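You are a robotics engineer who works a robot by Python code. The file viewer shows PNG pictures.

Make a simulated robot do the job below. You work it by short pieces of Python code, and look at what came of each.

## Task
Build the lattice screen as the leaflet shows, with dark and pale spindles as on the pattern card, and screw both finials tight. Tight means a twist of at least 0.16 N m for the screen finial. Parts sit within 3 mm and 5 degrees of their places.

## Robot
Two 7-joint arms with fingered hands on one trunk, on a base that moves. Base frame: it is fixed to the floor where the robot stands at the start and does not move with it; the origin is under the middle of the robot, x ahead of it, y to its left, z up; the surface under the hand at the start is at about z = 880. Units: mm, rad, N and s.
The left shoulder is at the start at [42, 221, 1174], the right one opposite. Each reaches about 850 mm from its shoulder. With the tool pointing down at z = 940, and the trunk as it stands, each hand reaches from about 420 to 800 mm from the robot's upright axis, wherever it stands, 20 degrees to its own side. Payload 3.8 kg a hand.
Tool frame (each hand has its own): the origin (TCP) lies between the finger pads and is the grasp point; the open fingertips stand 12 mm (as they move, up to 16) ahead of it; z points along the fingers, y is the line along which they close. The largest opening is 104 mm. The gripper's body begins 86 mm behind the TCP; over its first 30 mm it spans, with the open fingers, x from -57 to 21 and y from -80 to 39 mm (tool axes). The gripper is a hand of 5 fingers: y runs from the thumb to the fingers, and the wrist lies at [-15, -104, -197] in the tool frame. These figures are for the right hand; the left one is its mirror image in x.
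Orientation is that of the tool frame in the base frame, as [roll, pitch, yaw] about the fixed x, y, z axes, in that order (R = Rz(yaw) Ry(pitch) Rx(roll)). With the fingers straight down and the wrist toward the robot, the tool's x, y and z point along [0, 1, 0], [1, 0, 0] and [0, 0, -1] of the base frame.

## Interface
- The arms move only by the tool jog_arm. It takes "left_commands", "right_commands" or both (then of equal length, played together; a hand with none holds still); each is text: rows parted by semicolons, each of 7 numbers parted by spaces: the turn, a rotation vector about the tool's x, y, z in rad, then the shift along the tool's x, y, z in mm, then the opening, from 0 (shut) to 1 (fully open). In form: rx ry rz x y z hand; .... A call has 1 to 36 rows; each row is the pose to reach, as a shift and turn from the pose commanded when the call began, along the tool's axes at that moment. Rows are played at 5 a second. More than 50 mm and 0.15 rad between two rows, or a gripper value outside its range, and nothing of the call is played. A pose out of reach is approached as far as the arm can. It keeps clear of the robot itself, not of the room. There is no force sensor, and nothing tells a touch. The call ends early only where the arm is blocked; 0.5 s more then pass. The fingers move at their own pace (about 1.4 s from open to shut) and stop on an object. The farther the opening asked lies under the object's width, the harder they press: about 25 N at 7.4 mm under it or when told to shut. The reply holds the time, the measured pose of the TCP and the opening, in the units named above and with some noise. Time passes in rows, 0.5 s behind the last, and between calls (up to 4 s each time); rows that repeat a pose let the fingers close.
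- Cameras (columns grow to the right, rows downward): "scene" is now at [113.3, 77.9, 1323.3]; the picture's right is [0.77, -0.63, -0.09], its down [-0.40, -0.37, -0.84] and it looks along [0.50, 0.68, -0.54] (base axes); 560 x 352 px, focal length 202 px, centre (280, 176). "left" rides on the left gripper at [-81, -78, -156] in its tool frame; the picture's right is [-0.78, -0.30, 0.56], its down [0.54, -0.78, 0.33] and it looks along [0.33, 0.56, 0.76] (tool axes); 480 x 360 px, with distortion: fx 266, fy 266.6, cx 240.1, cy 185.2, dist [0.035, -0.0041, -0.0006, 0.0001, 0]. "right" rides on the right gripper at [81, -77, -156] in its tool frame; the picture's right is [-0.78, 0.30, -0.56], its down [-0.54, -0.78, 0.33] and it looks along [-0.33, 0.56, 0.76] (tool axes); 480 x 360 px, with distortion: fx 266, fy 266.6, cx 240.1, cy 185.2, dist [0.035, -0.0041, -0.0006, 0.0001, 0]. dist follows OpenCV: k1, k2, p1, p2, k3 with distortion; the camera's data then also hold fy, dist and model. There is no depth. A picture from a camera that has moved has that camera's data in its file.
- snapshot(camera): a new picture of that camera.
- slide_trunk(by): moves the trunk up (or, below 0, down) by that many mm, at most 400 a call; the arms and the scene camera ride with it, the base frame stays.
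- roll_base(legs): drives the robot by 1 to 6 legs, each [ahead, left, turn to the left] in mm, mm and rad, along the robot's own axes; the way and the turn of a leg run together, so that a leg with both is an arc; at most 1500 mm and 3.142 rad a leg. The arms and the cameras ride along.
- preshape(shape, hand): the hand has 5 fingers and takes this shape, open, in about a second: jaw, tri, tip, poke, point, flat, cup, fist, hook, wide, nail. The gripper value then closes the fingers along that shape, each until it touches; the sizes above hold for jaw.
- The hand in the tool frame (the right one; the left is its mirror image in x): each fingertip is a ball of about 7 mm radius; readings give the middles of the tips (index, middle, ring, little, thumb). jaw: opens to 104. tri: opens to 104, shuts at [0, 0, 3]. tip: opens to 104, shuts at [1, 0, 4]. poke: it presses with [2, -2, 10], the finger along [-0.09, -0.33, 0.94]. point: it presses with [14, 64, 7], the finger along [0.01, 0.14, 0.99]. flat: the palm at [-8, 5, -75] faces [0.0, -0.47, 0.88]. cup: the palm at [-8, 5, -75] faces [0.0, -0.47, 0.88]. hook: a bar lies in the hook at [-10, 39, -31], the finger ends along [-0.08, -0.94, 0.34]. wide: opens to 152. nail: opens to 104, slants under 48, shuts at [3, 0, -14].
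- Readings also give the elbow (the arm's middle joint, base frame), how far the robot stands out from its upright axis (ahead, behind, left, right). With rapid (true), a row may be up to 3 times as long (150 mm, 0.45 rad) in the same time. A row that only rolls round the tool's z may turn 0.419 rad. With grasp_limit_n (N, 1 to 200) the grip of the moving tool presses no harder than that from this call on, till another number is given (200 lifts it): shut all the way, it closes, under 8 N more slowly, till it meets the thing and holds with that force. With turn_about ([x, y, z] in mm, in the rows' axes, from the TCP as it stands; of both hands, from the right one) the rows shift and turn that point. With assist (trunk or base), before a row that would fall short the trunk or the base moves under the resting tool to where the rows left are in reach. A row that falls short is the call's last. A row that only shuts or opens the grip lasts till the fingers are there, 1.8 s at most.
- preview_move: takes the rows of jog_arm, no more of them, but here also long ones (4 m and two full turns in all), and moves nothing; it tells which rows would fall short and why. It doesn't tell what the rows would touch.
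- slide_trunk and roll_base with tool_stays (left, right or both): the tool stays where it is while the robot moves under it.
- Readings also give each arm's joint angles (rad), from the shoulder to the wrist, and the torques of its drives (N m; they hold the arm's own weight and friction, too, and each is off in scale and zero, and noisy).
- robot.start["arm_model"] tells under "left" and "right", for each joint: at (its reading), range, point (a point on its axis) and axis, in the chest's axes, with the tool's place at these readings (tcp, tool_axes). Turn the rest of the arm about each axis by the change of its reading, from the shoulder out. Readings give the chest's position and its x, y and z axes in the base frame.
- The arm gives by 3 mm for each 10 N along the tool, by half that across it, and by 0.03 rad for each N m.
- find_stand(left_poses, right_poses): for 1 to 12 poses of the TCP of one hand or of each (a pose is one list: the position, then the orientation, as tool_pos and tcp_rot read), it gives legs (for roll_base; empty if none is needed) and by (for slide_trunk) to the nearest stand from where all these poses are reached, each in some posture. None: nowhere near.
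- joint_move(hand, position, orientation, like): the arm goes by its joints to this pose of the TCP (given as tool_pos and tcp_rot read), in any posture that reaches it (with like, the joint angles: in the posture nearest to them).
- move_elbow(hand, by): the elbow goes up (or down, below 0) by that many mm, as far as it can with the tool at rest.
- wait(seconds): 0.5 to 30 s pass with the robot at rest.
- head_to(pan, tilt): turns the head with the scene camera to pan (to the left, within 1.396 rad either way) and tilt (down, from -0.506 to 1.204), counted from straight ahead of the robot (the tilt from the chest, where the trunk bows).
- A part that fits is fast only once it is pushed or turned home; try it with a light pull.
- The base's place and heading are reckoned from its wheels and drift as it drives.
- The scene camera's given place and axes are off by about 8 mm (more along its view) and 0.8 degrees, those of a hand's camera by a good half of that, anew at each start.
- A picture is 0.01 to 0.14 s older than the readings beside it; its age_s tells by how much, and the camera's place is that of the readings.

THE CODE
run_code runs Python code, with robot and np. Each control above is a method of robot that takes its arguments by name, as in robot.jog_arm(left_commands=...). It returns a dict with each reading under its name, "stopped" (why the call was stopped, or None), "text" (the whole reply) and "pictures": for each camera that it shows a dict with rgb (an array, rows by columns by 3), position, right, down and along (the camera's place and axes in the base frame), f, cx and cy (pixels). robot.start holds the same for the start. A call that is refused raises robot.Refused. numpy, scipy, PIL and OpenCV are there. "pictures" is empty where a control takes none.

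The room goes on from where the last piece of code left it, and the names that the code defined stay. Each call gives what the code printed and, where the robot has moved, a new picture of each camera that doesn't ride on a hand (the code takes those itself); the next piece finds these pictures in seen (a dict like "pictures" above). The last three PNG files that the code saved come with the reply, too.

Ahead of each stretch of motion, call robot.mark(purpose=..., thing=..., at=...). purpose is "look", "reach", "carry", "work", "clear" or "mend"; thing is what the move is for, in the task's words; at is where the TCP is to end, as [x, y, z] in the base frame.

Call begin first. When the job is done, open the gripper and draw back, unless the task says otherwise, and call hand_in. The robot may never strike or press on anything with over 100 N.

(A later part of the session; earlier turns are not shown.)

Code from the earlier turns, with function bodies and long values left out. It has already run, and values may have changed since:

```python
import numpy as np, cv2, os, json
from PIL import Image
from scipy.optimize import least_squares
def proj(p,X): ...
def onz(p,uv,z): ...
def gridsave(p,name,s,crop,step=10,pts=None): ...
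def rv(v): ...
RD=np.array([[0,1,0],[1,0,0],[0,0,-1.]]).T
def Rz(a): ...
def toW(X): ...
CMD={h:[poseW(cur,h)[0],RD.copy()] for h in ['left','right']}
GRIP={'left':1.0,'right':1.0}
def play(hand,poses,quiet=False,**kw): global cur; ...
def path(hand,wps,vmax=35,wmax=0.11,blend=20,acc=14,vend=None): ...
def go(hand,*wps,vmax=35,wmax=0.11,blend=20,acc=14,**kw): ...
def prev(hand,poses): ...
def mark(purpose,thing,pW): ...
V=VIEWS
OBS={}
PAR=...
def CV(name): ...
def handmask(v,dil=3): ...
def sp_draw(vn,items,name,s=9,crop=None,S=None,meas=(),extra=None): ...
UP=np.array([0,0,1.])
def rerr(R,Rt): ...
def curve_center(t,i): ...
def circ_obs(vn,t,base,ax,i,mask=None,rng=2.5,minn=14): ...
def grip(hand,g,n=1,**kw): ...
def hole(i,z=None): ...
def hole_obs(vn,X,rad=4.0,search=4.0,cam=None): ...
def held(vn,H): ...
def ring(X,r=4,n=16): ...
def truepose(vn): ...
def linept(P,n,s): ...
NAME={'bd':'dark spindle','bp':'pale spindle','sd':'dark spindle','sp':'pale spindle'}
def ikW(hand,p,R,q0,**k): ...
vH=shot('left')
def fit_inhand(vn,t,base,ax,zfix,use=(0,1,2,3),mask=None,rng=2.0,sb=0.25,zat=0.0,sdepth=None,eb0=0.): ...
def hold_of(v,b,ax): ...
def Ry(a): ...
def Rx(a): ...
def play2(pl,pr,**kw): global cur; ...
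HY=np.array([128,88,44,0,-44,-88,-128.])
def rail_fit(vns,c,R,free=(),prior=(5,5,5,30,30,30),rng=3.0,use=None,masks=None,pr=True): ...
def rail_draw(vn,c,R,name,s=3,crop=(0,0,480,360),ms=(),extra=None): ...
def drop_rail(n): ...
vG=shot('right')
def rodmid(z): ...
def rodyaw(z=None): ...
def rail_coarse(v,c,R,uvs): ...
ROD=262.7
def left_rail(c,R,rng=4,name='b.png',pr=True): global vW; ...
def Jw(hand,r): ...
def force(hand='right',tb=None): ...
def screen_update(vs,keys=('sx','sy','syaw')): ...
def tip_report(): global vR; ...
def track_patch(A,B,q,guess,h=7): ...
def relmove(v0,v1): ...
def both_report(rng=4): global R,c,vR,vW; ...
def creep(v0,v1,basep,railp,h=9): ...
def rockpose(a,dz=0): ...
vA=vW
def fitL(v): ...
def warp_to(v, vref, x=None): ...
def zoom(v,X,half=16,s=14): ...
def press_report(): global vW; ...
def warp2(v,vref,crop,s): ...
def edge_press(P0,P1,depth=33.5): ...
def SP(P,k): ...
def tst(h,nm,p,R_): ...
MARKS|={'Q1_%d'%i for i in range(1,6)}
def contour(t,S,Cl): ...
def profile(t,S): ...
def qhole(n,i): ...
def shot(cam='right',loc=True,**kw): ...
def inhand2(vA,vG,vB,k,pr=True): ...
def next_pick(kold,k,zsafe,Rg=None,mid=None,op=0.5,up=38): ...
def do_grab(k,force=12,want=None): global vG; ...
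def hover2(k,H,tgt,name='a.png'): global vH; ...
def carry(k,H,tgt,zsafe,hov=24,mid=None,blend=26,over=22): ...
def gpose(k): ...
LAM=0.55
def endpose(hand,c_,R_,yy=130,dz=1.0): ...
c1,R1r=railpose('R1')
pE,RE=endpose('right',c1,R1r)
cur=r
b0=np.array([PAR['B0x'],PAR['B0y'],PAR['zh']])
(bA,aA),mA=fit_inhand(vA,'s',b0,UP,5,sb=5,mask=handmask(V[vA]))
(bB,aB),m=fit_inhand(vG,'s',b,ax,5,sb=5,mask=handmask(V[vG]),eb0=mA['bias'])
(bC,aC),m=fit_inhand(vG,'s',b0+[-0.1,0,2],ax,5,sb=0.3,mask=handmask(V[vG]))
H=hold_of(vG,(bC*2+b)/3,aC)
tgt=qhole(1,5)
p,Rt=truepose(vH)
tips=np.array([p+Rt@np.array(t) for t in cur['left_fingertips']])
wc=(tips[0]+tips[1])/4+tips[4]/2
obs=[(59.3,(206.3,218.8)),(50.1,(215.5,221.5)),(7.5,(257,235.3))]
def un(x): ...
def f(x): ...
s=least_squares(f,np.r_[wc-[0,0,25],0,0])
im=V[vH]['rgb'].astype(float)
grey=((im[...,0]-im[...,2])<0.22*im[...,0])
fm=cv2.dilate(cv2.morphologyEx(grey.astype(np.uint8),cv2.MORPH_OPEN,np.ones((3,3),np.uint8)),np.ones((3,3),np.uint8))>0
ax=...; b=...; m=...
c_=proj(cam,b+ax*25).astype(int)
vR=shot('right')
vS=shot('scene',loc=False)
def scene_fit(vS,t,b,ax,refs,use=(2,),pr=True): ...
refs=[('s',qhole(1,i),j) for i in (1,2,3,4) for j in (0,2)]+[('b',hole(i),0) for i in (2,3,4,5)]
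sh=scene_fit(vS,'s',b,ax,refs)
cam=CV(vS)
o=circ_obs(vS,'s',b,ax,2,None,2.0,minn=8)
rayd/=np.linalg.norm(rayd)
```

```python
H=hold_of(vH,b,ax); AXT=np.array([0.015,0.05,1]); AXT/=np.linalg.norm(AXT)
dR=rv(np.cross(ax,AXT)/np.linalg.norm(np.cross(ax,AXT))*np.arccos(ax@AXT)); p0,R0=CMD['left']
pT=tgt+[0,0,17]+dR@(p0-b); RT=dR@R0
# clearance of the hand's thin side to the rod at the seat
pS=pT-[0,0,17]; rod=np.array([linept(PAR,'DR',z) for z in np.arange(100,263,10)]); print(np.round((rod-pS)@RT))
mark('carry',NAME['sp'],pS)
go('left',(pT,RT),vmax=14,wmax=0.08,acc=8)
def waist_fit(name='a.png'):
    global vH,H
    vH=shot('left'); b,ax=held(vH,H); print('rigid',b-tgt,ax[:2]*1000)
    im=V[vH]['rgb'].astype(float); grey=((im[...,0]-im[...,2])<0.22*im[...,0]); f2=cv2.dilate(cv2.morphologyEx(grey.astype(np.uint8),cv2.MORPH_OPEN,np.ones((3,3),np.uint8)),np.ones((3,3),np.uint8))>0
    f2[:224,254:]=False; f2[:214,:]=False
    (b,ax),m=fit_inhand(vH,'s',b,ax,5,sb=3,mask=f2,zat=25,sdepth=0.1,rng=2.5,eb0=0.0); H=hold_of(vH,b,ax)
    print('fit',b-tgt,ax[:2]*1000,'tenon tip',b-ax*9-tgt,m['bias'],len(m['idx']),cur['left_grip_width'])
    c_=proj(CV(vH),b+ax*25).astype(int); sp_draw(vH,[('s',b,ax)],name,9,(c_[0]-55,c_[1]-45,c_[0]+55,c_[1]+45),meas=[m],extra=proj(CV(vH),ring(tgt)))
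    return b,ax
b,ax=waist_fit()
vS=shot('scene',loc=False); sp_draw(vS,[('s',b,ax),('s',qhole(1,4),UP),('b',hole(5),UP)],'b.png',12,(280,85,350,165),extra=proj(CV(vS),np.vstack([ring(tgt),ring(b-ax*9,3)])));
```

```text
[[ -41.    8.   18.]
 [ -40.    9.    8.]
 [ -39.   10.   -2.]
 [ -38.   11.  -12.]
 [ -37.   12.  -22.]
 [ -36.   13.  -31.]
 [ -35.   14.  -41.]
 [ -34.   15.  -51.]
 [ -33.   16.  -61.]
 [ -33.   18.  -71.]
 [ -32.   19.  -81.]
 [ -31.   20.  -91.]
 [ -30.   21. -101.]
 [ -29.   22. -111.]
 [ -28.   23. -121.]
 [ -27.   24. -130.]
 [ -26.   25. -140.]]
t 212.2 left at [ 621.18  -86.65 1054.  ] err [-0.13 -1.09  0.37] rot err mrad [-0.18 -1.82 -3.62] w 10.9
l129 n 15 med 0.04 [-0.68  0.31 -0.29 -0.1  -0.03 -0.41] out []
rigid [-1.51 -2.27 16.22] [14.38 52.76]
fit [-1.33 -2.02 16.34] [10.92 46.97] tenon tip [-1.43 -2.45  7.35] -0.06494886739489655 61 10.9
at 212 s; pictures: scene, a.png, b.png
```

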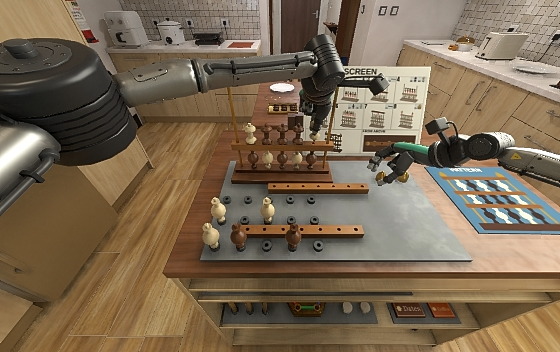

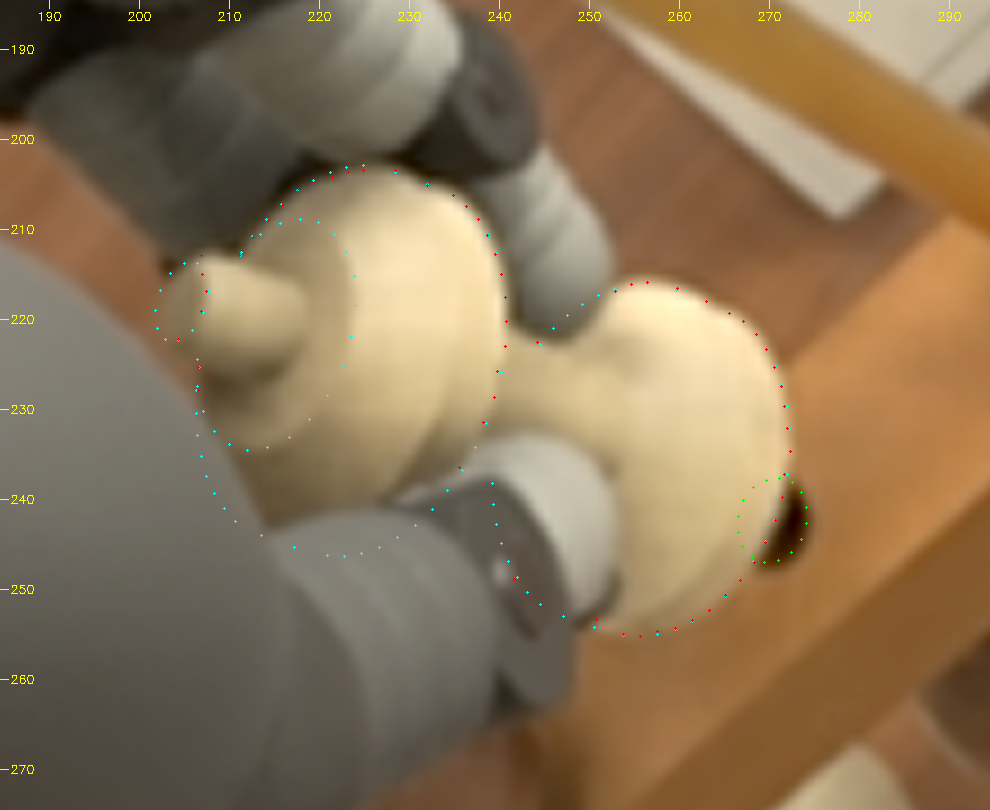

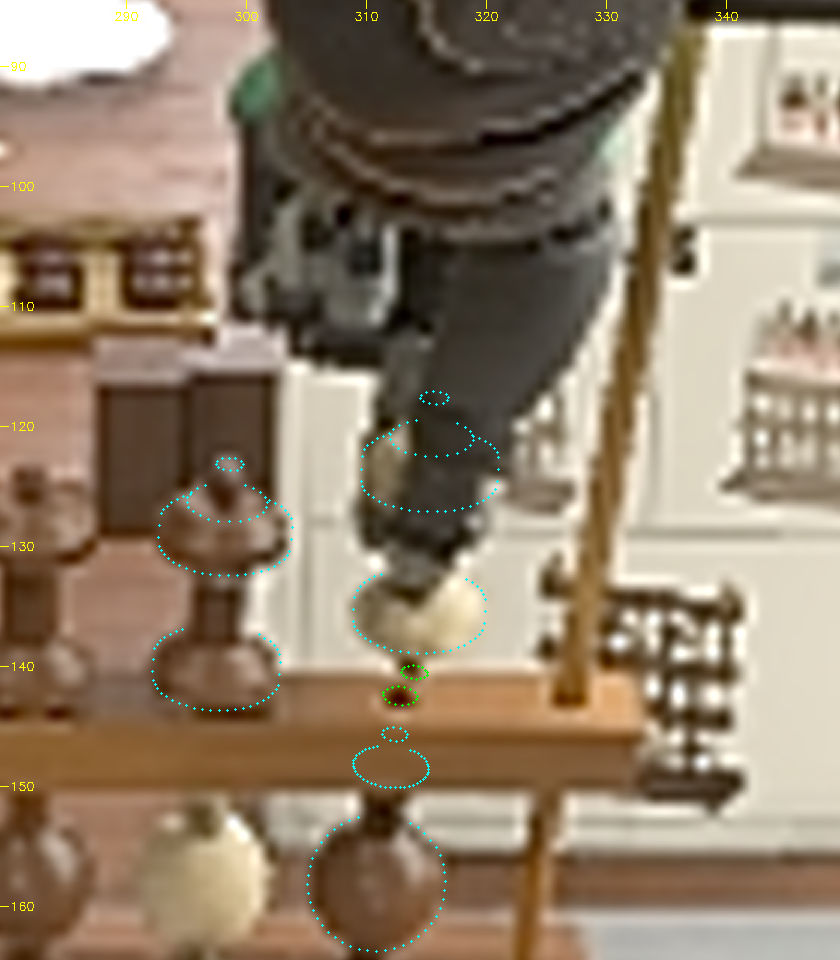

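```python
p0,R0=CMD['left']; tip=b-ax*7
pT=p0+(tgt+[-0.3,0,0]-np.r_[tip[:2],b[2]])
play('left',[(pT+[0,0,z],R0,0) for z in (15,12,9,6,3,0.5,-1)])
b,ax=waist_fit()
```

```text
t 213.8 left at [ 621.    -83.17 1038.9 ] err [-1.41  0.03  2.61] rot err mrad [-1.96 -0.47 -4.52] w 11.7
l131 n 15 med 0.10 [-1.33  0.13  0.65  0.18 -0.31 -0.14] out []
rigid [0.42 0.39 1.12] [12.94 47.8 ]
fit [0.27 0.51 1.32] [21.73 53.29] tenon tip [ 0.07  0.03 -7.67] 0.01184966576340065 65 11.7
at 214 s; pictures: scene, a.png
```

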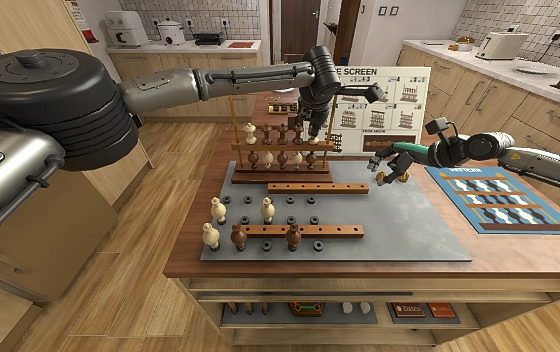

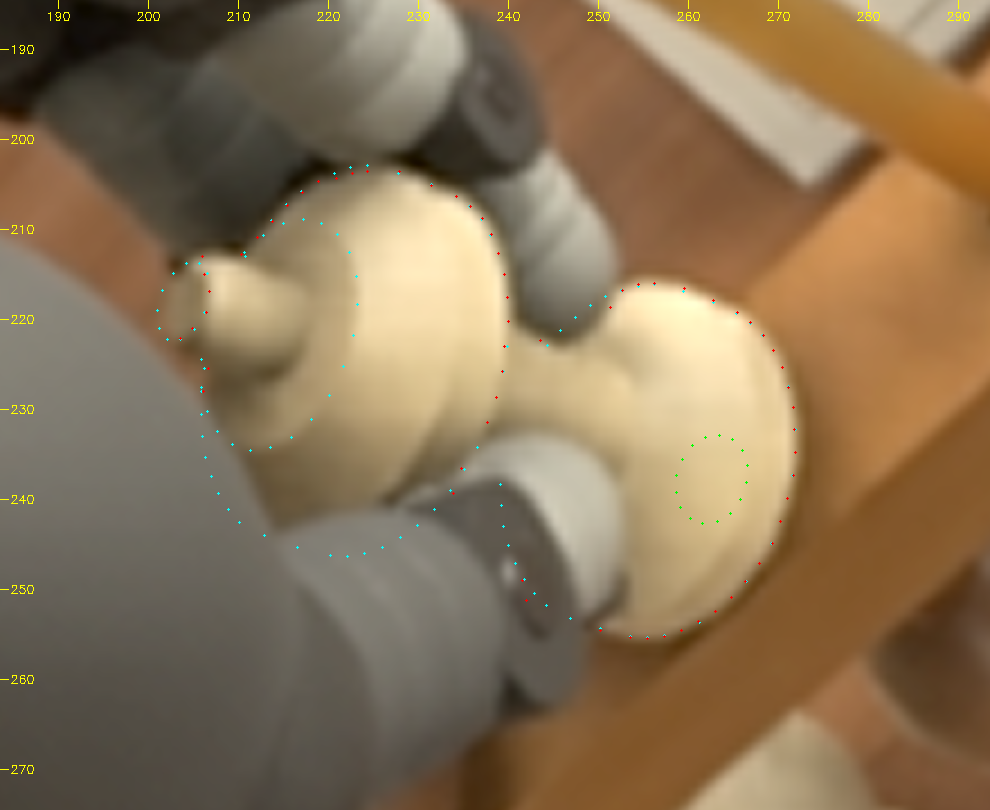

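```python
p0,R0=CMD['left'][0].copy(),CMD['left'][1].copy()
RLe=Rx(-LAM)@RD
mark('clear',NAME['sp'],p0+[0,0,55]); grip('left',0.5,quiet=True)
go('left',(p0+[-2,3,56],R0),((548,-82,1098),R0),((515,-110,1040),RLe),vmax=30,wmax=0.12,acc=9,blend=22)
mark('reach','rail',pE)
r=robot.preshape(shape='tip',hand='left'); cur=r; GRIP['left']=1.0
r=robot.preshape(shape='tip',hand='right'); cur=r; GRIP['right']=1.0
print(cur['left_fingertips'],cur['right_fingertips'])
vW=shot('left'); vR=shot('right'); vS=shot('scene',loc=False)
sp_draw(vS,[('s',qhole(1,i),UP) for i in range(1,6)],'b.png',10,(230,110,345,180));
gridsave(V[vW],'a.png',2.5,(0,0,480,360),20,proj(CV(vW),np.array([SP(PAR,k) for (w,k) in OBS if w==vW])));
```

```text
t 218.8 left at [ 515.59 -109.93 1039.6 ] err [ 0.59  0.07 -0.4 ] rot err mrad [-1.   -2.21  0.56] w 52.1
[[-0.5, 59.1, 1.6], [9.1, -4.1, -46.8], [24.9, -7.0, -55.0], [37.7, -8.5, -61.5], [-1.2, -59.4, 2.6]] [[0.9, 58.4, 1.8], [-8.4, -4.3, -43.3], [-25.6, -7.1, -56.2], [-37.4, -9.5, -60.6], [-0.3, -58.8, 1.5]]
l132 n 14 med 0.06 [-0.17 -0.85 -1.08  0.71  1.64  0.57] out []
r133 n 16 med 0.09 [-0.8  -0.56 -1.28  0.27 -1.31  0.05] out []
at 221 s; pictures: scene, b.png, a.png
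```

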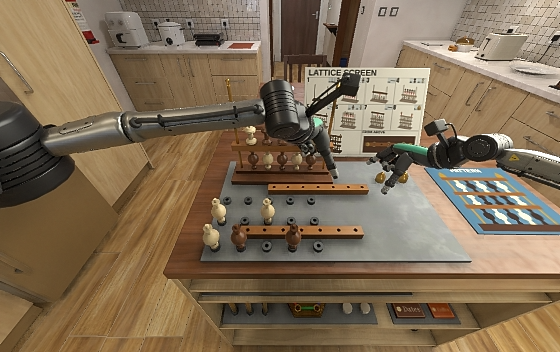

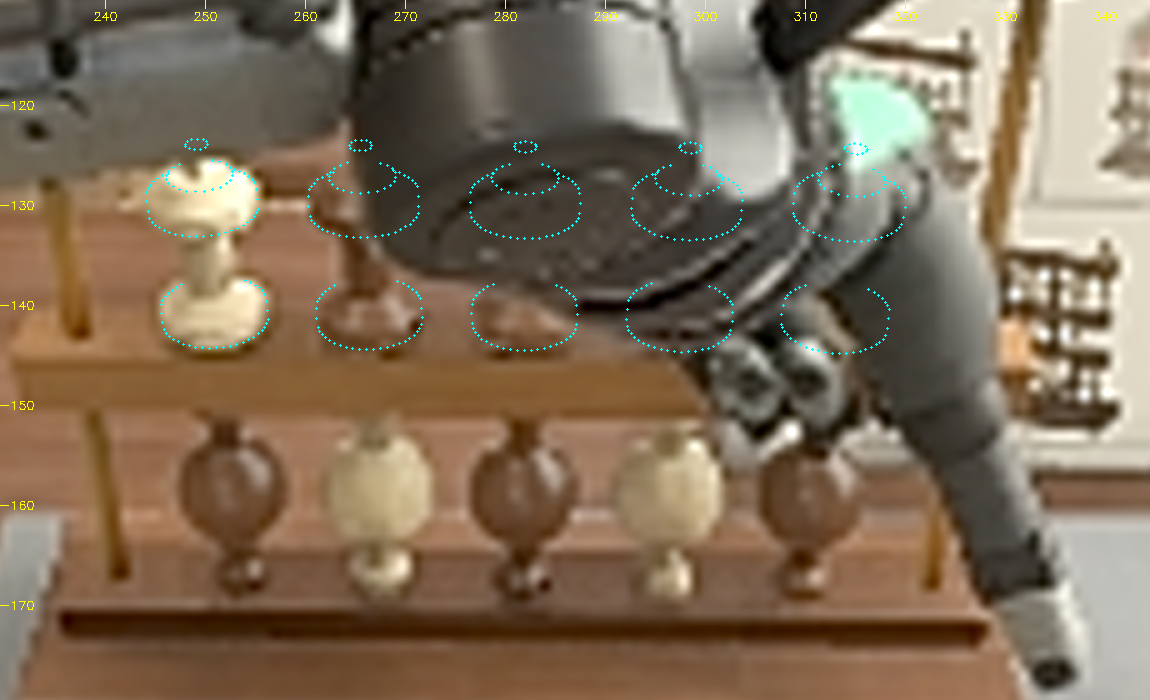

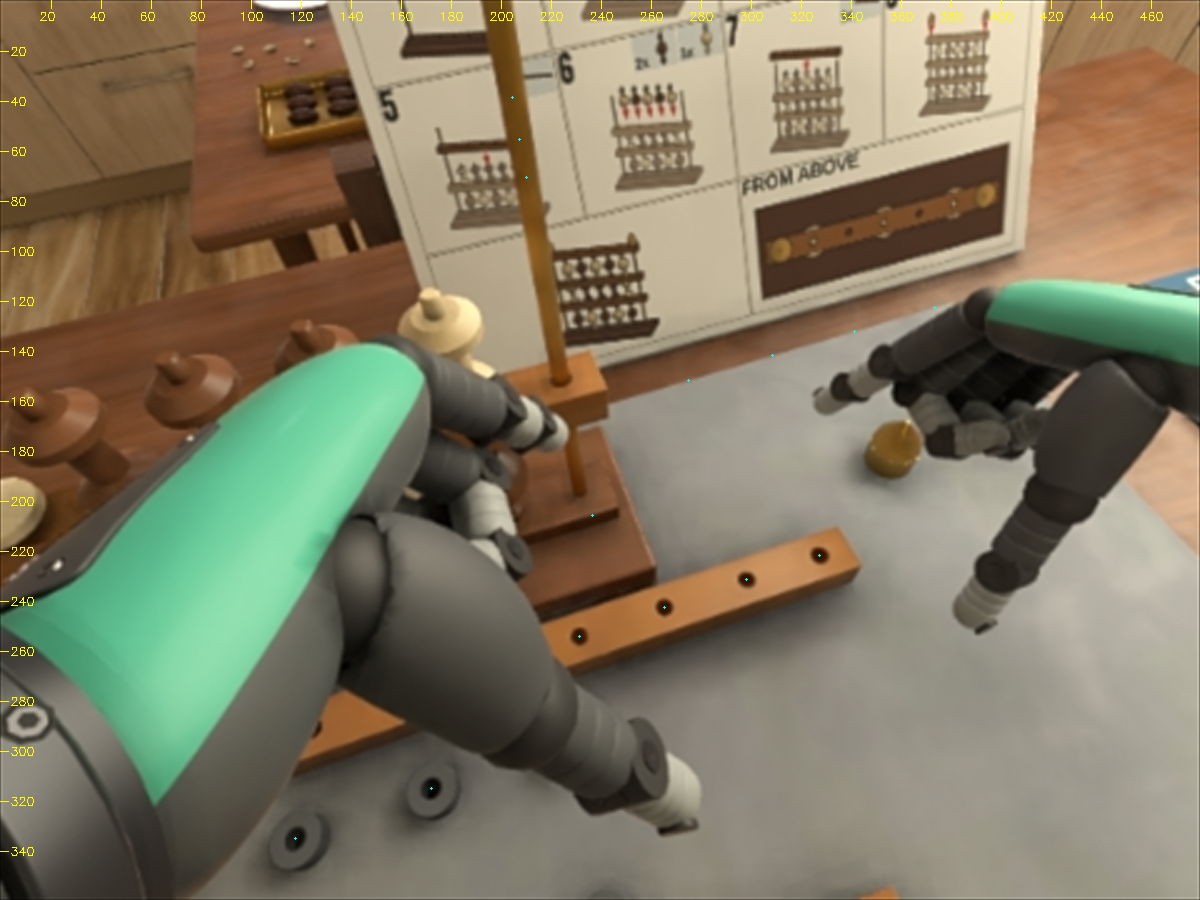

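```python
SLIDE=np.array([-3,-200.,0]); SLIDE[0]+=200*PAR['R1a']/1e3
pEL,REL=endpose('left',c1+SLIDE,R1r)
rr=path('right',[(pE+[0,-12,28],RE,0.5),(pE,RE,0.39)],vmax=18,acc=8,blend=10)
rl=path('left',[((535,-140,985),REL,0.5),(pEL+[-2,20,50],REL,0.39)],vmax=25,acc=9,blend=15)
play2(rl,rr)
def end_view(hand,c_,R_,name,crop=None,s=5):
    v=shot(hand); p,Rt=truepose(v); T_=[p+Rt@np.array(cur[hand+'_fingertips'][i]) for i in (0,4)]
    print(hand,'tips on rail',[np.round((t-c_)@R_,1).tolist() for t in T_])
    rail_draw(v,c_,R_,name,s,crop or ((120,140,340,330) if hand=='right' else (140,140,360,330)),extra=np.array(T_)); return v
vR=end_view('right',c1,R1r,'a.png')
```

```text
t 222.7 left at [ 546.65 -151.67  951.3 ] err [ 0.32 -0.21  1.23] rot [-1.01  1.35 -3.94] w 39.7
t 222.7 right at [ 551.85 -236.04  901.1 ] err [-0.26 -0.94  1.03] rot [ 1.01 -0.49  2.59] w 39.1
r135 n 10 med 0.22 [ 1.23  2.5   2.15  0.19 -2.18  0.35] out []
right tips on rail [[25.3, -130.4, -8.8], [-25.3, -132.1, -7.2]]
at 223 s; pictures: scene, a.png
```

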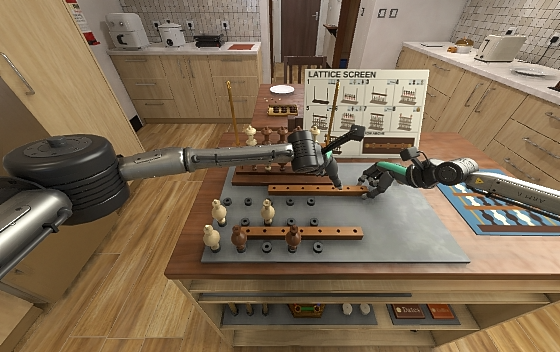

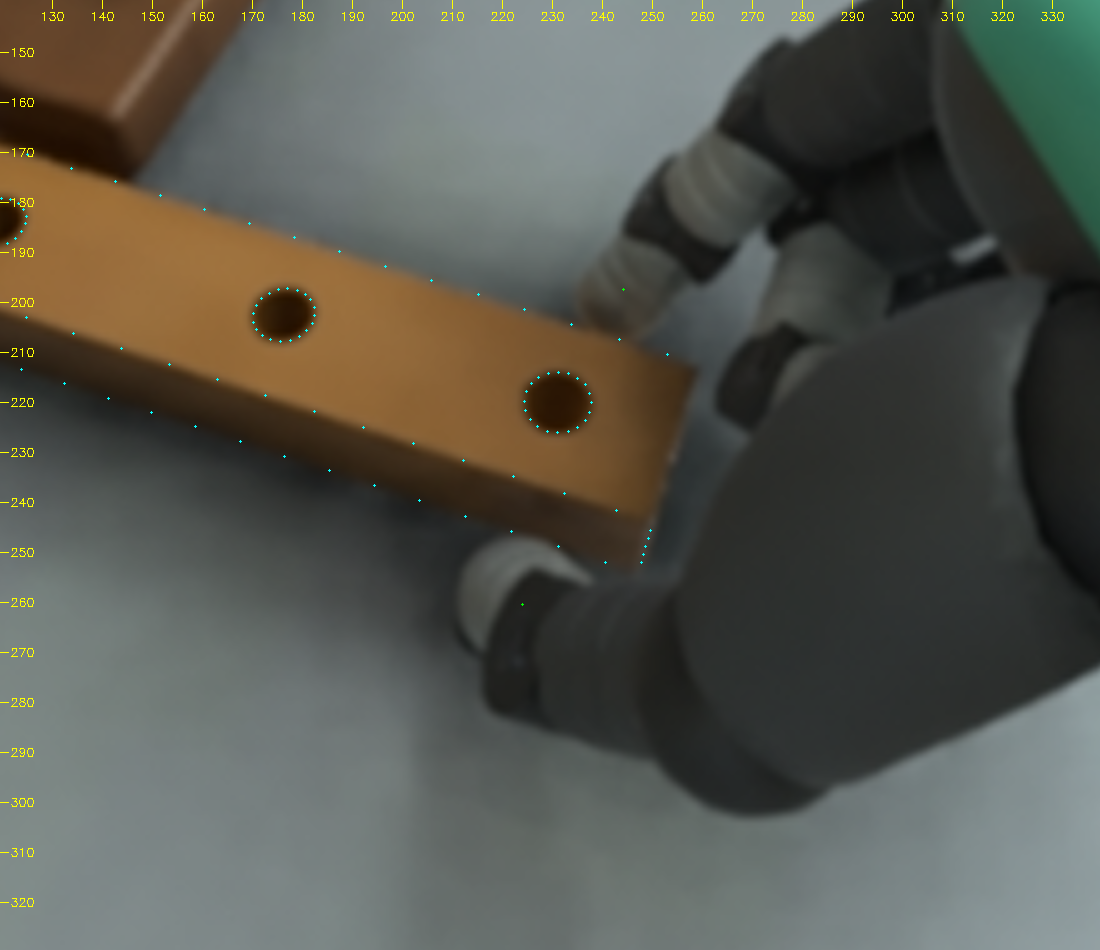

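```python
grip('right',0.0,grasp_limit_n=18); print(cur['right_fingertips'])
drop_rail('R1')
mark('carry','rail',pE+SLIDE)
go('right',(pE+SLIDE+[0,0,0.3],RE),vmax=32,acc=10)
c2=c1+SLIDE; R2r=R1r.copy()
vW=shot('left'); vR=shot('right',loc=False)
rail_draw(vW,c2,R2r,'a.png',2.5); rail_draw(vR,c2,R2r,'b.png',2.5);
```

```text
t 223.4 right at [ 553.14 -235.88  902.  ] err [ 1.03 -0.78  1.93] rot err mrad [ 3.04 -3.02 -1.99] w 29.8
[[0.5, 22.5, 3.8], [-8.2, -3.8, -47.5], [-24.4, -7.4, -54.7], [-35.8, -9.6, -60.9], [0.9, -22.8, 2.9]]
t 226.0 right at [ 552.41 -344.97  902.2 ] err [ 0.84 90.14  1.83] rot err mrad [ 1.07 -4.75  3.97] w 14.8
l136 n 9 med 0.04 [ 0.31 -0.32  1.66  0.71  1.82 -0.6 ] out []
at 226 s; pictures: scene, a.png, b.png
```

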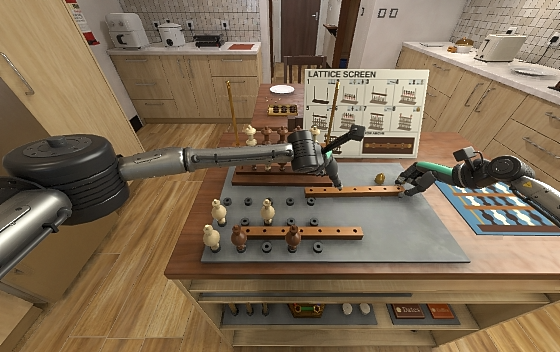

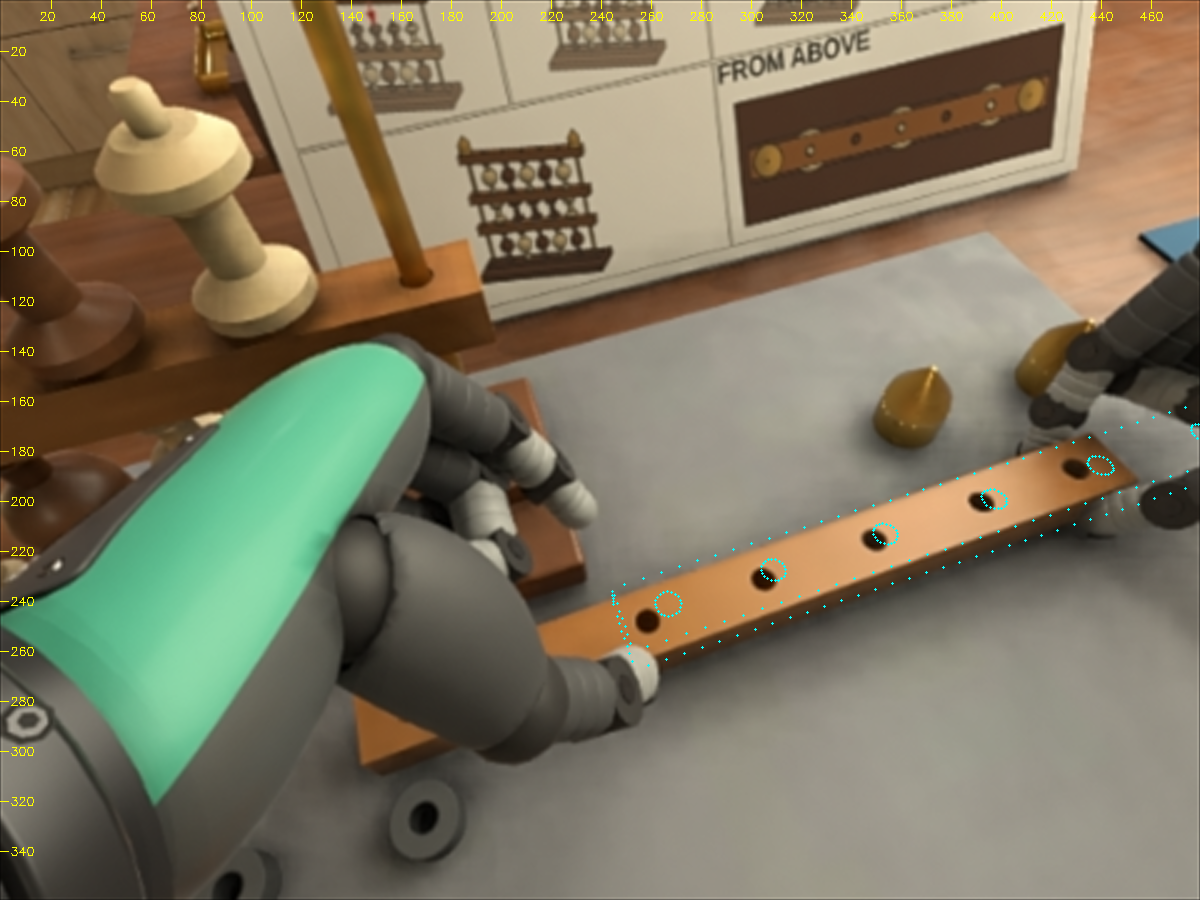

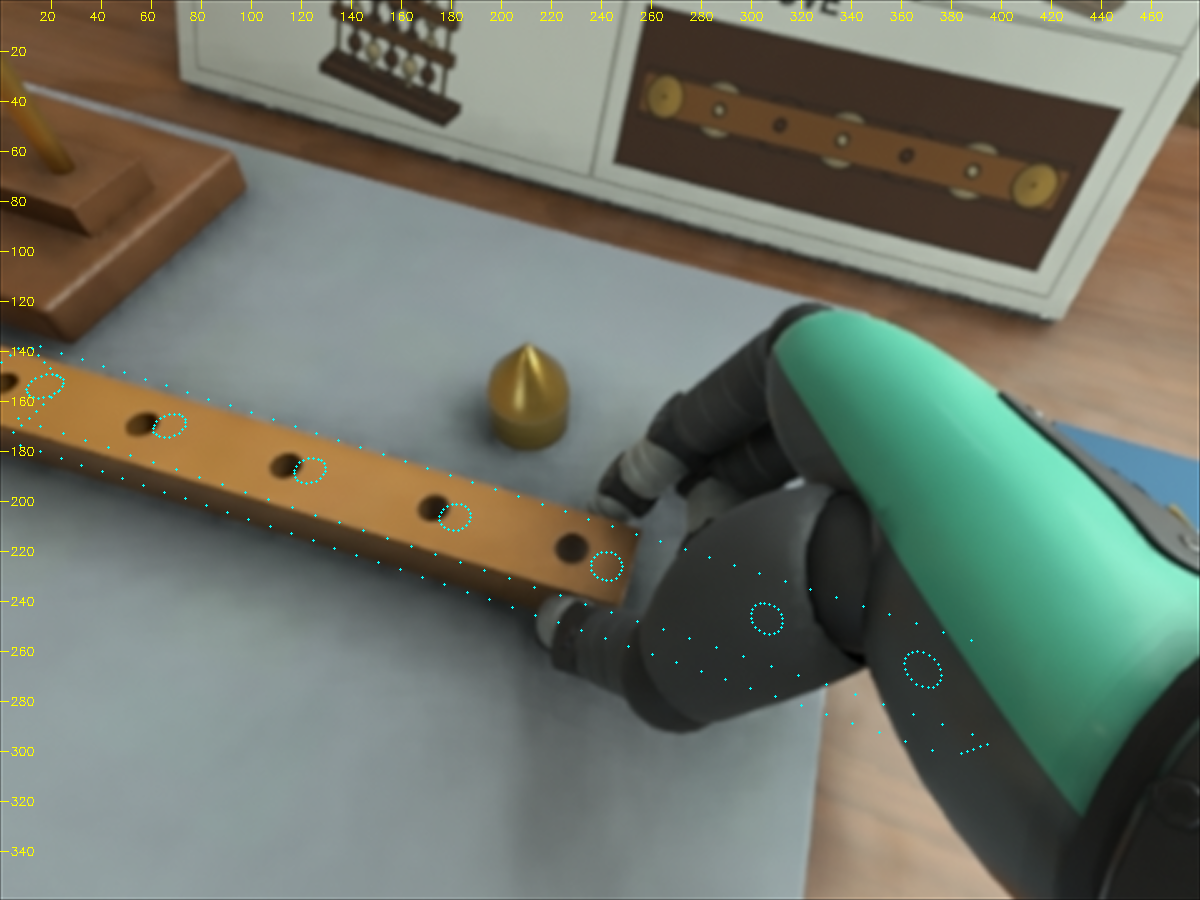

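```python
print(cur['text'])
print(robot.preview_move(right_commands='0 0 0 0 0 0 0')['text'])
```

```text
clock: 226.0
left_tool_pos: [438.0, 436.7, 951.2]
left_tcp_rot: [-3.14, 0.551, 1.851]
left_grip_width: 39.4
left_shape: tip
left_fingertips: [[-0.2, 27.0, 4.6], [9.1, -4.1, -46.8], [24.9, -7.0, -55.0], [36.1, -8.1, -61.6], [0.5, -28.8, 3.6]]
left_joint angles: [1.534, 0.264, -1.641, 1.541, 0.796, -0.885, 1.754]
left_joint torques: [13.34, -0.61, 9.32, 0.86, -0.48, 0.38, -0.01]
left_elbow: [106.9, 781.4, 1151.5]
right_tool_pos: [495.3, 252.1, 902.2]
right_tcp_rot: [3.136, -0.551, 1.861]
right_grip_width: 14.8
right_shape: tip
right_fingertips: [[1.2, 14.9, 4.9], [-7.6, -2.2, -58.9], [-24.8, -5.7, -66.1], [-37.1, -6.2, -70.1], [0.8, -16.8, 3.4]]
right_joint angles: [0.506, 1.068, -0.382, 1.489, -1.557, 0.906, -3.021]
right_joint torques: [9.73, 10.0, 6.78, 2.86, 0.04, -0.57, -0.19]
right_elbow: [114.8, 12.4, 1065.1]
right hand out of reach, approached as far as the arm can: row 6 (row 6: joint 7 at its end (1 is at the shoulder); short by 18.0 mm and 0.0 rad)
right joints allow a turn about the tool's z of: [2.443, 0.0]
trunk travel left (down, up): [-265.0, 192.0]
robot x, y, heading: [-129.4, 436.6, 0.271]
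stands out: [599.0, 359.0, 337.0, 539.0]
chest position: [-133.8, 433.6, 1193.3]
chest axes: [[0.9588, 0.2673, -0.0966], [-0.2685, 0.9633, 0.0001], [0.0931, 0.0258, 0.9953]]
head pan, tilt: [0.0, 0.618]
every row is in reach
right fingertips at the last pose, as now bent (base frame): [[508.0, 258.0, 897.0], [503.0, 214.0, 947.0], [506.0, 195.0, 944.0], [508.0, 183.0, 942.0], [478.0, 248.0, 899.0]]
at 226 s; pictures: scene
```

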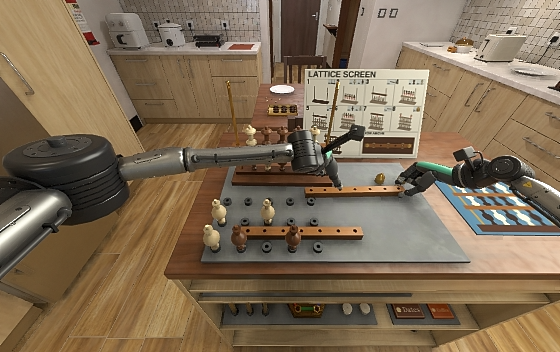

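```python
def sync(hand):
    """re-read the commanded position from previews (their fingertips are rounded to 1 mm, so dither)"""
    import re
    R0=CMD[hand][1]; out=[]; tip=np.array(cur[hand+'_fingertips'])
    rng=np.random.default_rng(0)
    for i in range(10):
        d=rng.uniform(-1,1,3)+[0,0,-2]
        t=robot.preview_move(**{hand+'_commands':'0 0 0 %.3f %.3f %.3f %.3f'%(*d,GRIP[hand])})['text']
        m=re.search(r'\[\[.*\]\]',t); T_=np.array([toW(q) for q in eval(m.group(0))]); out.append((T_-(tip+d)@R0.T).mean(0))
    print(hand,np.mean(out,0),np.std(out,0)); return np.mean(out,0)
print(sync('left')-CMD['left'][0])
pc=sync('right'); CMD['right'][0]=pc
q0=np.array(cur['right_joint angles'])
def endposeL(hand,c_,R_,lam,yy=130,dz=1.0):
    s=1 if hand=='left' else -1; Rt=R_@Rx(-s*lam)@RD
    return c_+R_@[0,s*yy,-10+dz]-Rt@np.array([0,0,3.5]),Rt
for lam in (0.45,0.35,0.25,0.15):
    p,Rt=endposeL('right',c1+SLIDE,R1r,lam)
    print(lam,prev('right',path('right',[(p,Rt)],vmax=25,wmax=0.1,acc=10))[:150].split('\n')[0],np.round(ikW('right',p,Rt,q0)[0],2))
cT=rodmid(ROD)+[0,0,25]
for z in (0,-125):
    p,Rt=endposeL('right',cT+[0,0,z],rodyaw(),LAM); print(np.round(ikW('right',p,Rt,q0)[0],2))
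    p,Rt=endposeL('left',cT+[0,0,z],rodyaw(),LAM); print(np.round(ikW('left',p,Rt,np.array(cur['left_joint angles']))[0],2))
```

```text
left [ 546.29 -151.14  950.39] [0.12 0.08 0.08]
[-0.04  0.33  0.33]
right [ 551.59 -346.7   900.75] [0.12 0.14 0.26]
0.45 right hand would fall short: row 1, 2, 3, 4, 5, 6 (row 1: joint 7 at its end (1 is at the shoulder); short by 3.0 mm and 0.0 rad; another posture of t [ 0.55  1.06 -0.29  1.28 -1.56  1.04 -2.95]
0.35 right hand would fall short: row 2, 3, 4, 5, 6 (row 2: joint 7 at its end (1 is at the shoulder); short by 15.0 mm and 0.035 rad; another posture of t [ 0.61  1.16 -0.48  1.36 -1.56  0.94 -2.95]
0.25 right hand would fall short: row 2, 3, 4, 5, 6 (row 2: joint 7 at its end (1 is at the shoulder); short by 14.0 mm and 0.052 rad; another posture of t [ 0.76  1.25 -0.73  1.43 -1.6   0.85 -2.95]
0.15 every row is in reach [ 0.85  1.28 -0.84  1.49 -1.72  0.83 -2.95]
[ 1.62  0.7  -0.98  1.4  -1.75  1.29 -2.31]
[ 1.82  0.78 -1.3   1.38  1.6  -1.14  0.81]
[ 1.32  0.77 -0.96  1.54 -1.88  1.1  -2.3 ]
[ 1.63  0.87 -1.39  1.53  1.5  -0.89  0.85]
at 226 s; pictures: scene
```

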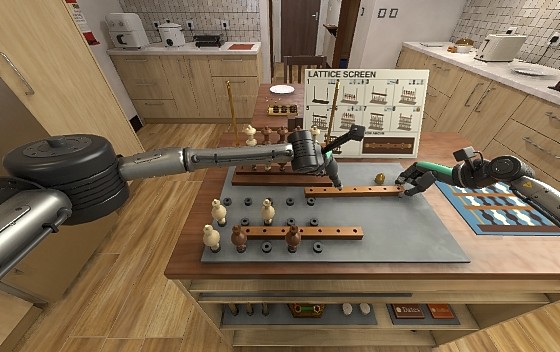

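```python
pE2,RE2=endposeL('right',c1+SLIDE,R1r,0.15)
rows=path('right',[(pE2,RE2)],vmax=25,wmax=0.1,acc=10)
assert prev('right',rows).startswith('every')
mark('carry','rail',pE2); play('right',rows)
def rail_find(v,c_,R_,ids,z=None):
    uvs={}
    for i in ids:
        o=hole_obs(v,c_+R_@[0,HY[i],0],4.2,12)
        if o is not None: uvs[i]=o[0]
    X={i:onz(CV(v),u,c_[2]) for i,u in uvs.items()}; print({i:np.round(x-(c_+R_@[0,HY[i],0]),1).tolist() for i,x in X.items()}); return X
vW=shot('left'); X=rail_find(vW,c2,R2r,range(5))
rail_draw(vW,c2,R2r,'a.png',2.5); print(cur['right_joint angles'])
```

```text
t 227.8 right at [ 550.03 -433.87  902.  ] err [-1.53 -0.08  1.46] rot err mrad [ 3.07 -4.49  5.2 ] w 15.1
l138 n 9 med 0.02 [ 2.16 -0.47  1.73  0.1   2.32  0.37] out []
{0: [16.6, 4.4, 0.0], 1: [13.8, 4.5, 0.0], 2: [10.8, 4.7, 0.0], 3: [7.7, 4.8, 0.0], 4: [4.7, 5.0, 0.0]}
[0.641, 1.206, -0.55, 1.487, -1.798, 0.909, -3.025]
at 228 s; pictures: scene, a.png
```

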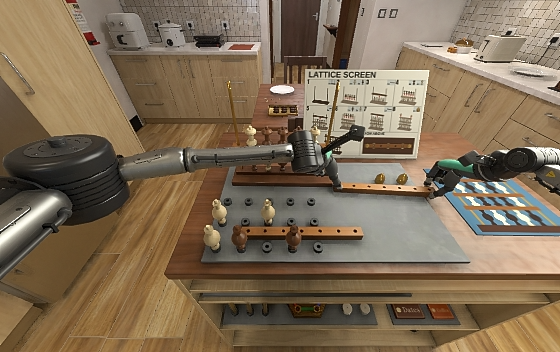

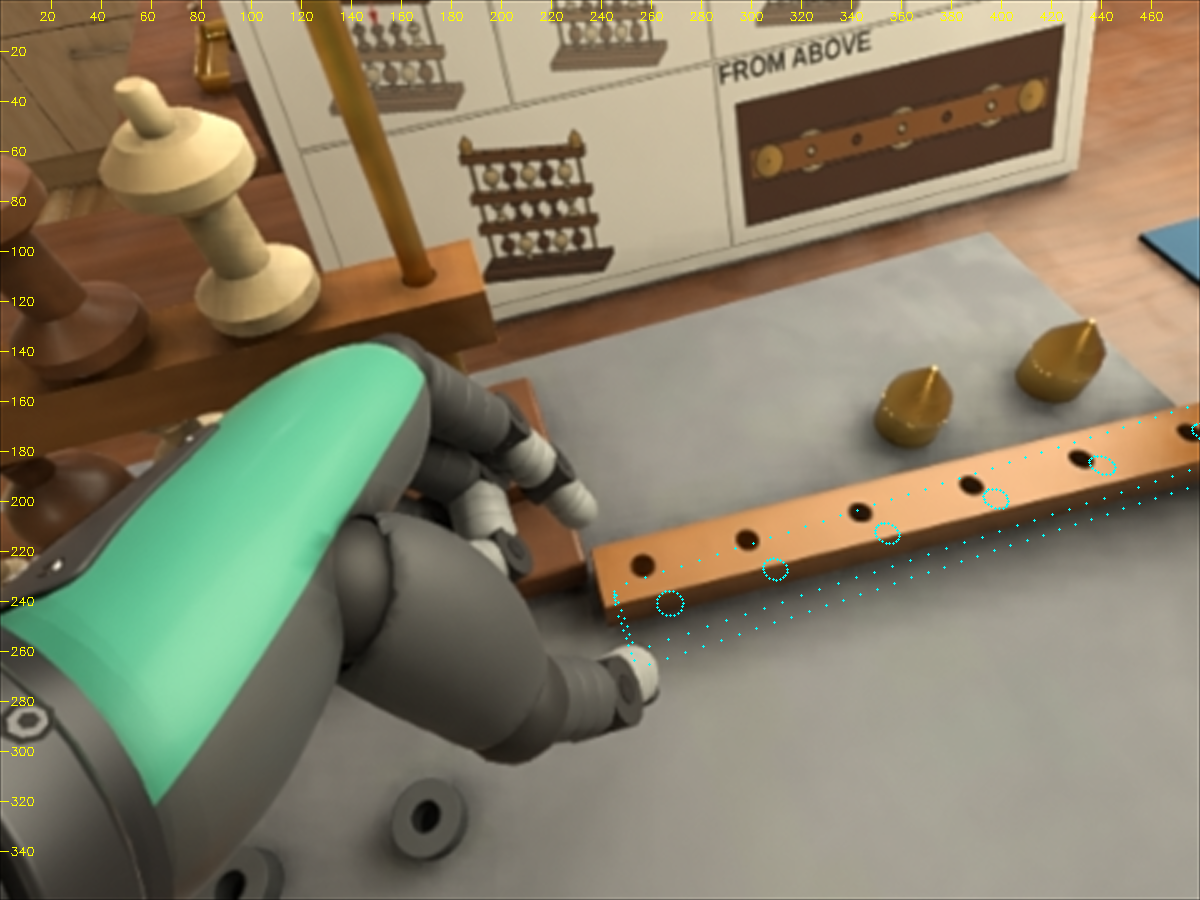

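```python
ids=sorted(X); A=np.c_[np.ones(len(ids)),[HY[i] for i in ids]]; co=np.linalg.lstsq(A,np.array([X[i] for i in ids]),rcond=None)[0]
c2=co[0]; R2r=Rz(np.arctan2(-co[1][0],co[1][1]))
(c2f,R2f,S),ms=rail_fit([vW],c2,R2r,rng=2.0,prior=(3,3,2,10,30,20)); print(c2,c2f,rerr(R2f,np.eye(3))*1000)
LAML=0.4
pL,RLg=endposeL('left',c2,R2r,LAML,yy=129); RLg=Rz(-0.015)@Rx(-LAML)@RD; pL=pL+[-5,0,0]; print(pL)
mark('reach','rail',pL)
go('left',(pL+[-2,7,24],RLg,0.46),(pL,RLg,0.46),vmax=16,acc=8,blend=10)
vW=end_view('left',c2,R2r,'a.png',crop=(100,100,380,330),s=4)
```

```text
rail fit [ 0.2  -0.32 -0.46  0.17 15.7  -0.38] sd [0.12 0.15 0.26 2.48 6.56 1.23] n [216] med 0.06
[ 557.68 -298.45  906.08] [ 557.88 -298.77  905.63] [ -0.28  15.7  -57.41]
[ 560.11 -168.3   900.31]
t 230.1 left at [ 560.71 -167.93  901.  ] err [0.6  0.37 0.69] rot err mrad [ 0.04  2.39 -0.81] w 46.4
l139 n 5 med 0.03 [-0.41 -0.78  0.36  0.27  0.    0.32] out []
left tips on rail [[26.8, 129.4, -8.5], [-36.3, 127.1, -7.9]]
at 230 s; pictures: scene, a.png
```

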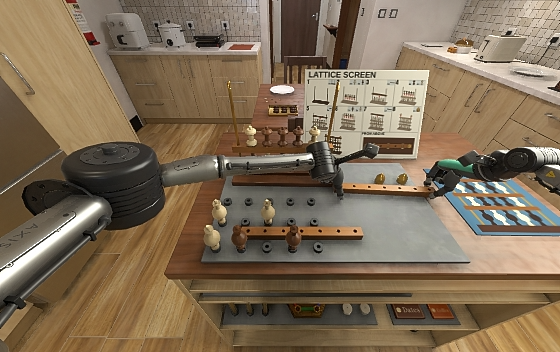

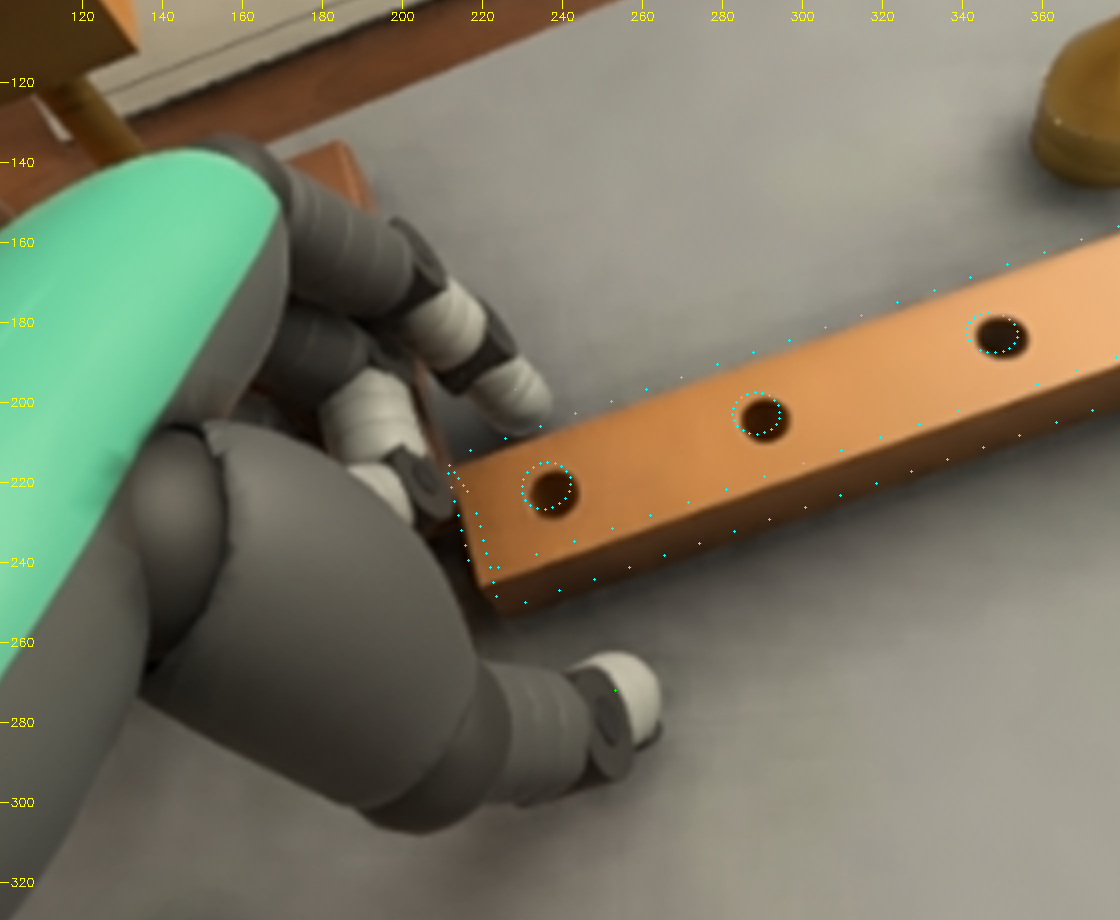

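```python
grip('left',0.0,n=2,grasp_limit_n=18); print(cur['left_fingertips'],cur['right_fingertips'])
PZ=np.array([0,0,3.8])
def pinch(h): return CMD[h][0]+CMD[h][1]@PZ
def end_fit(v,c_,R_,hand,rng=3.0,pr=False,prior=(3,3,3,60,60,30),search=8):
    """pose of the rail from one hand's camera; returns the rail's pose and that end hole's top centre"""
    ids=[0,1,2] if hand=='left' else [6,5,4]; uvs={}
    for i in ids:
        o=hole_obs(v,c_+R_@[0,HY[i],0],4.3,search)
        if o is not None: uvs[i]=o[0]
    c_,R_=rail_coarse(v,c_,R_,uvs)
    (c_,R_,S),ms=rail_fit([v],c_,R_,rng=rng,prior=prior,pr=pr,masks={v:TIPMASK[hand]})
    return c_,R_,ms
TIPMASK={}
m=np.zeros((360,480),np.uint8); cv2.fillPoly(m,[np.array([(0,235),(80,160),(150,130),(215,150),(245,205),(228,214),(213,222),(222,240),(245,236),(262,250),(258,275),(205,312),(135,280),(85,360),(0,360)],np.int32)],1); TIPMASK['left']=m>0
m=np.zeros((360,480),np.uint8); cv2.fillPoly(m,[np.array([(480,225),(400,150),(325,118),(265,150),(232,198),(250,212),(264,216),(256,240),(228,234),(211,246),(215,272),(275,300),(345,272),(395,360),(480,360)],np.int32)],1); TIPMASK['right']=m>0
vW=shot('left'); vR=shot('right',loc=False)
c3,R3_=c2+[-2.5,0,0],Rz(0.02)@R2r
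cl,Rl,ms=end_fit(vW,c3,R3_,'left',pr=True); a=rail_draw(vW,cl,Rl,None,3,(150,130,480,330),ms)
cr,Rr,ms=end_fit(vR,c3,R3_,'right',pr=True); b_=rail_draw(vR,cr,Rr,None,3,(0,110,330,310),ms)
Image.fromarray(np.concatenate([a,b_],1)).save('a.png')
for h,v,c_,R_ in (('left',vW,cl,Rl),('right',vR,cr,Rr)):
    p,Rt=truepose(v); print(h,c_,rerr(R_,np.eye(3))*1000,'tips on rail',[np.round((p+Rt@np.array(cur[h+'_fingertips'][i])-c_)@R_,1).tolist() for i in (0,4)],'cmd pinch',(pinch(h)-c_)@R_)
print(np.linalg.norm(pinch('left')-pinch('right')))
```

```text
t 231.0 left at [ 560.41 -169.4   901.8 ] err [ 0.3  -1.1   1.49] rot err mrad [ 0.02  1.47 -0.42] w 28.1
[[0.1, 19.0, 3.9], [9.1, -4.1, -46.8], [24.9, -7.0, -55.0], [36.1, -8.1, -61.6], [0.0, -23.1, 3.4]] [[0.2, 15.1, 4.0], [-7.6, -2.2, -58.9], [-24.8, -5.7, -66.1], [-37.1, -6.2, -70.1], [2.1, -18.0, 3.8]]
l140 n 5 med 0.02 [ 0.16 -0.66 -0.13  0.24  0.    0.27] out []
code52:5: RuntimeWarning: invalid value encountered in cast
  cv2.fillConvexPoly(m,cv2.convexHull(proj(CV(vn),c+box@R.T).round().astype(np.int32)),1); return cv2.dilate(m,np.ones((5,5),np.uint8))>0
rail fit [-0.04  0.04  0.17 -1.48 13.24 -0.97] sd [0.08 0.08 0.16 2.9  6.21 1.47] n [162] med 0.09
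rail fit [ 0.07  0.    0.08  0.71  9.11 -1.07] sd [0.1  0.06 0.18 3.38 6.04 1.91] n [144] med 0.06
left [ 555.42 -299.77  906.8 ] [  0.32  13.17 -43.46] tips on rail [[18.9, 130.1, -8.4], [-23.2, 129.0, -8.4]] cmd pinch [ -0.86 130.07 -10.01]
right [ 555.28 -297.9   906.  ] [  4.51   9.05 -42.99] tips on rail [[16.0, -132.4, -9.5], [-17.2, -132.4, -9.5]] cmd pinch [   2.18 -135.4    -8.61]
263.5879416629695
at 231 s; pictures: scene, a.png
```

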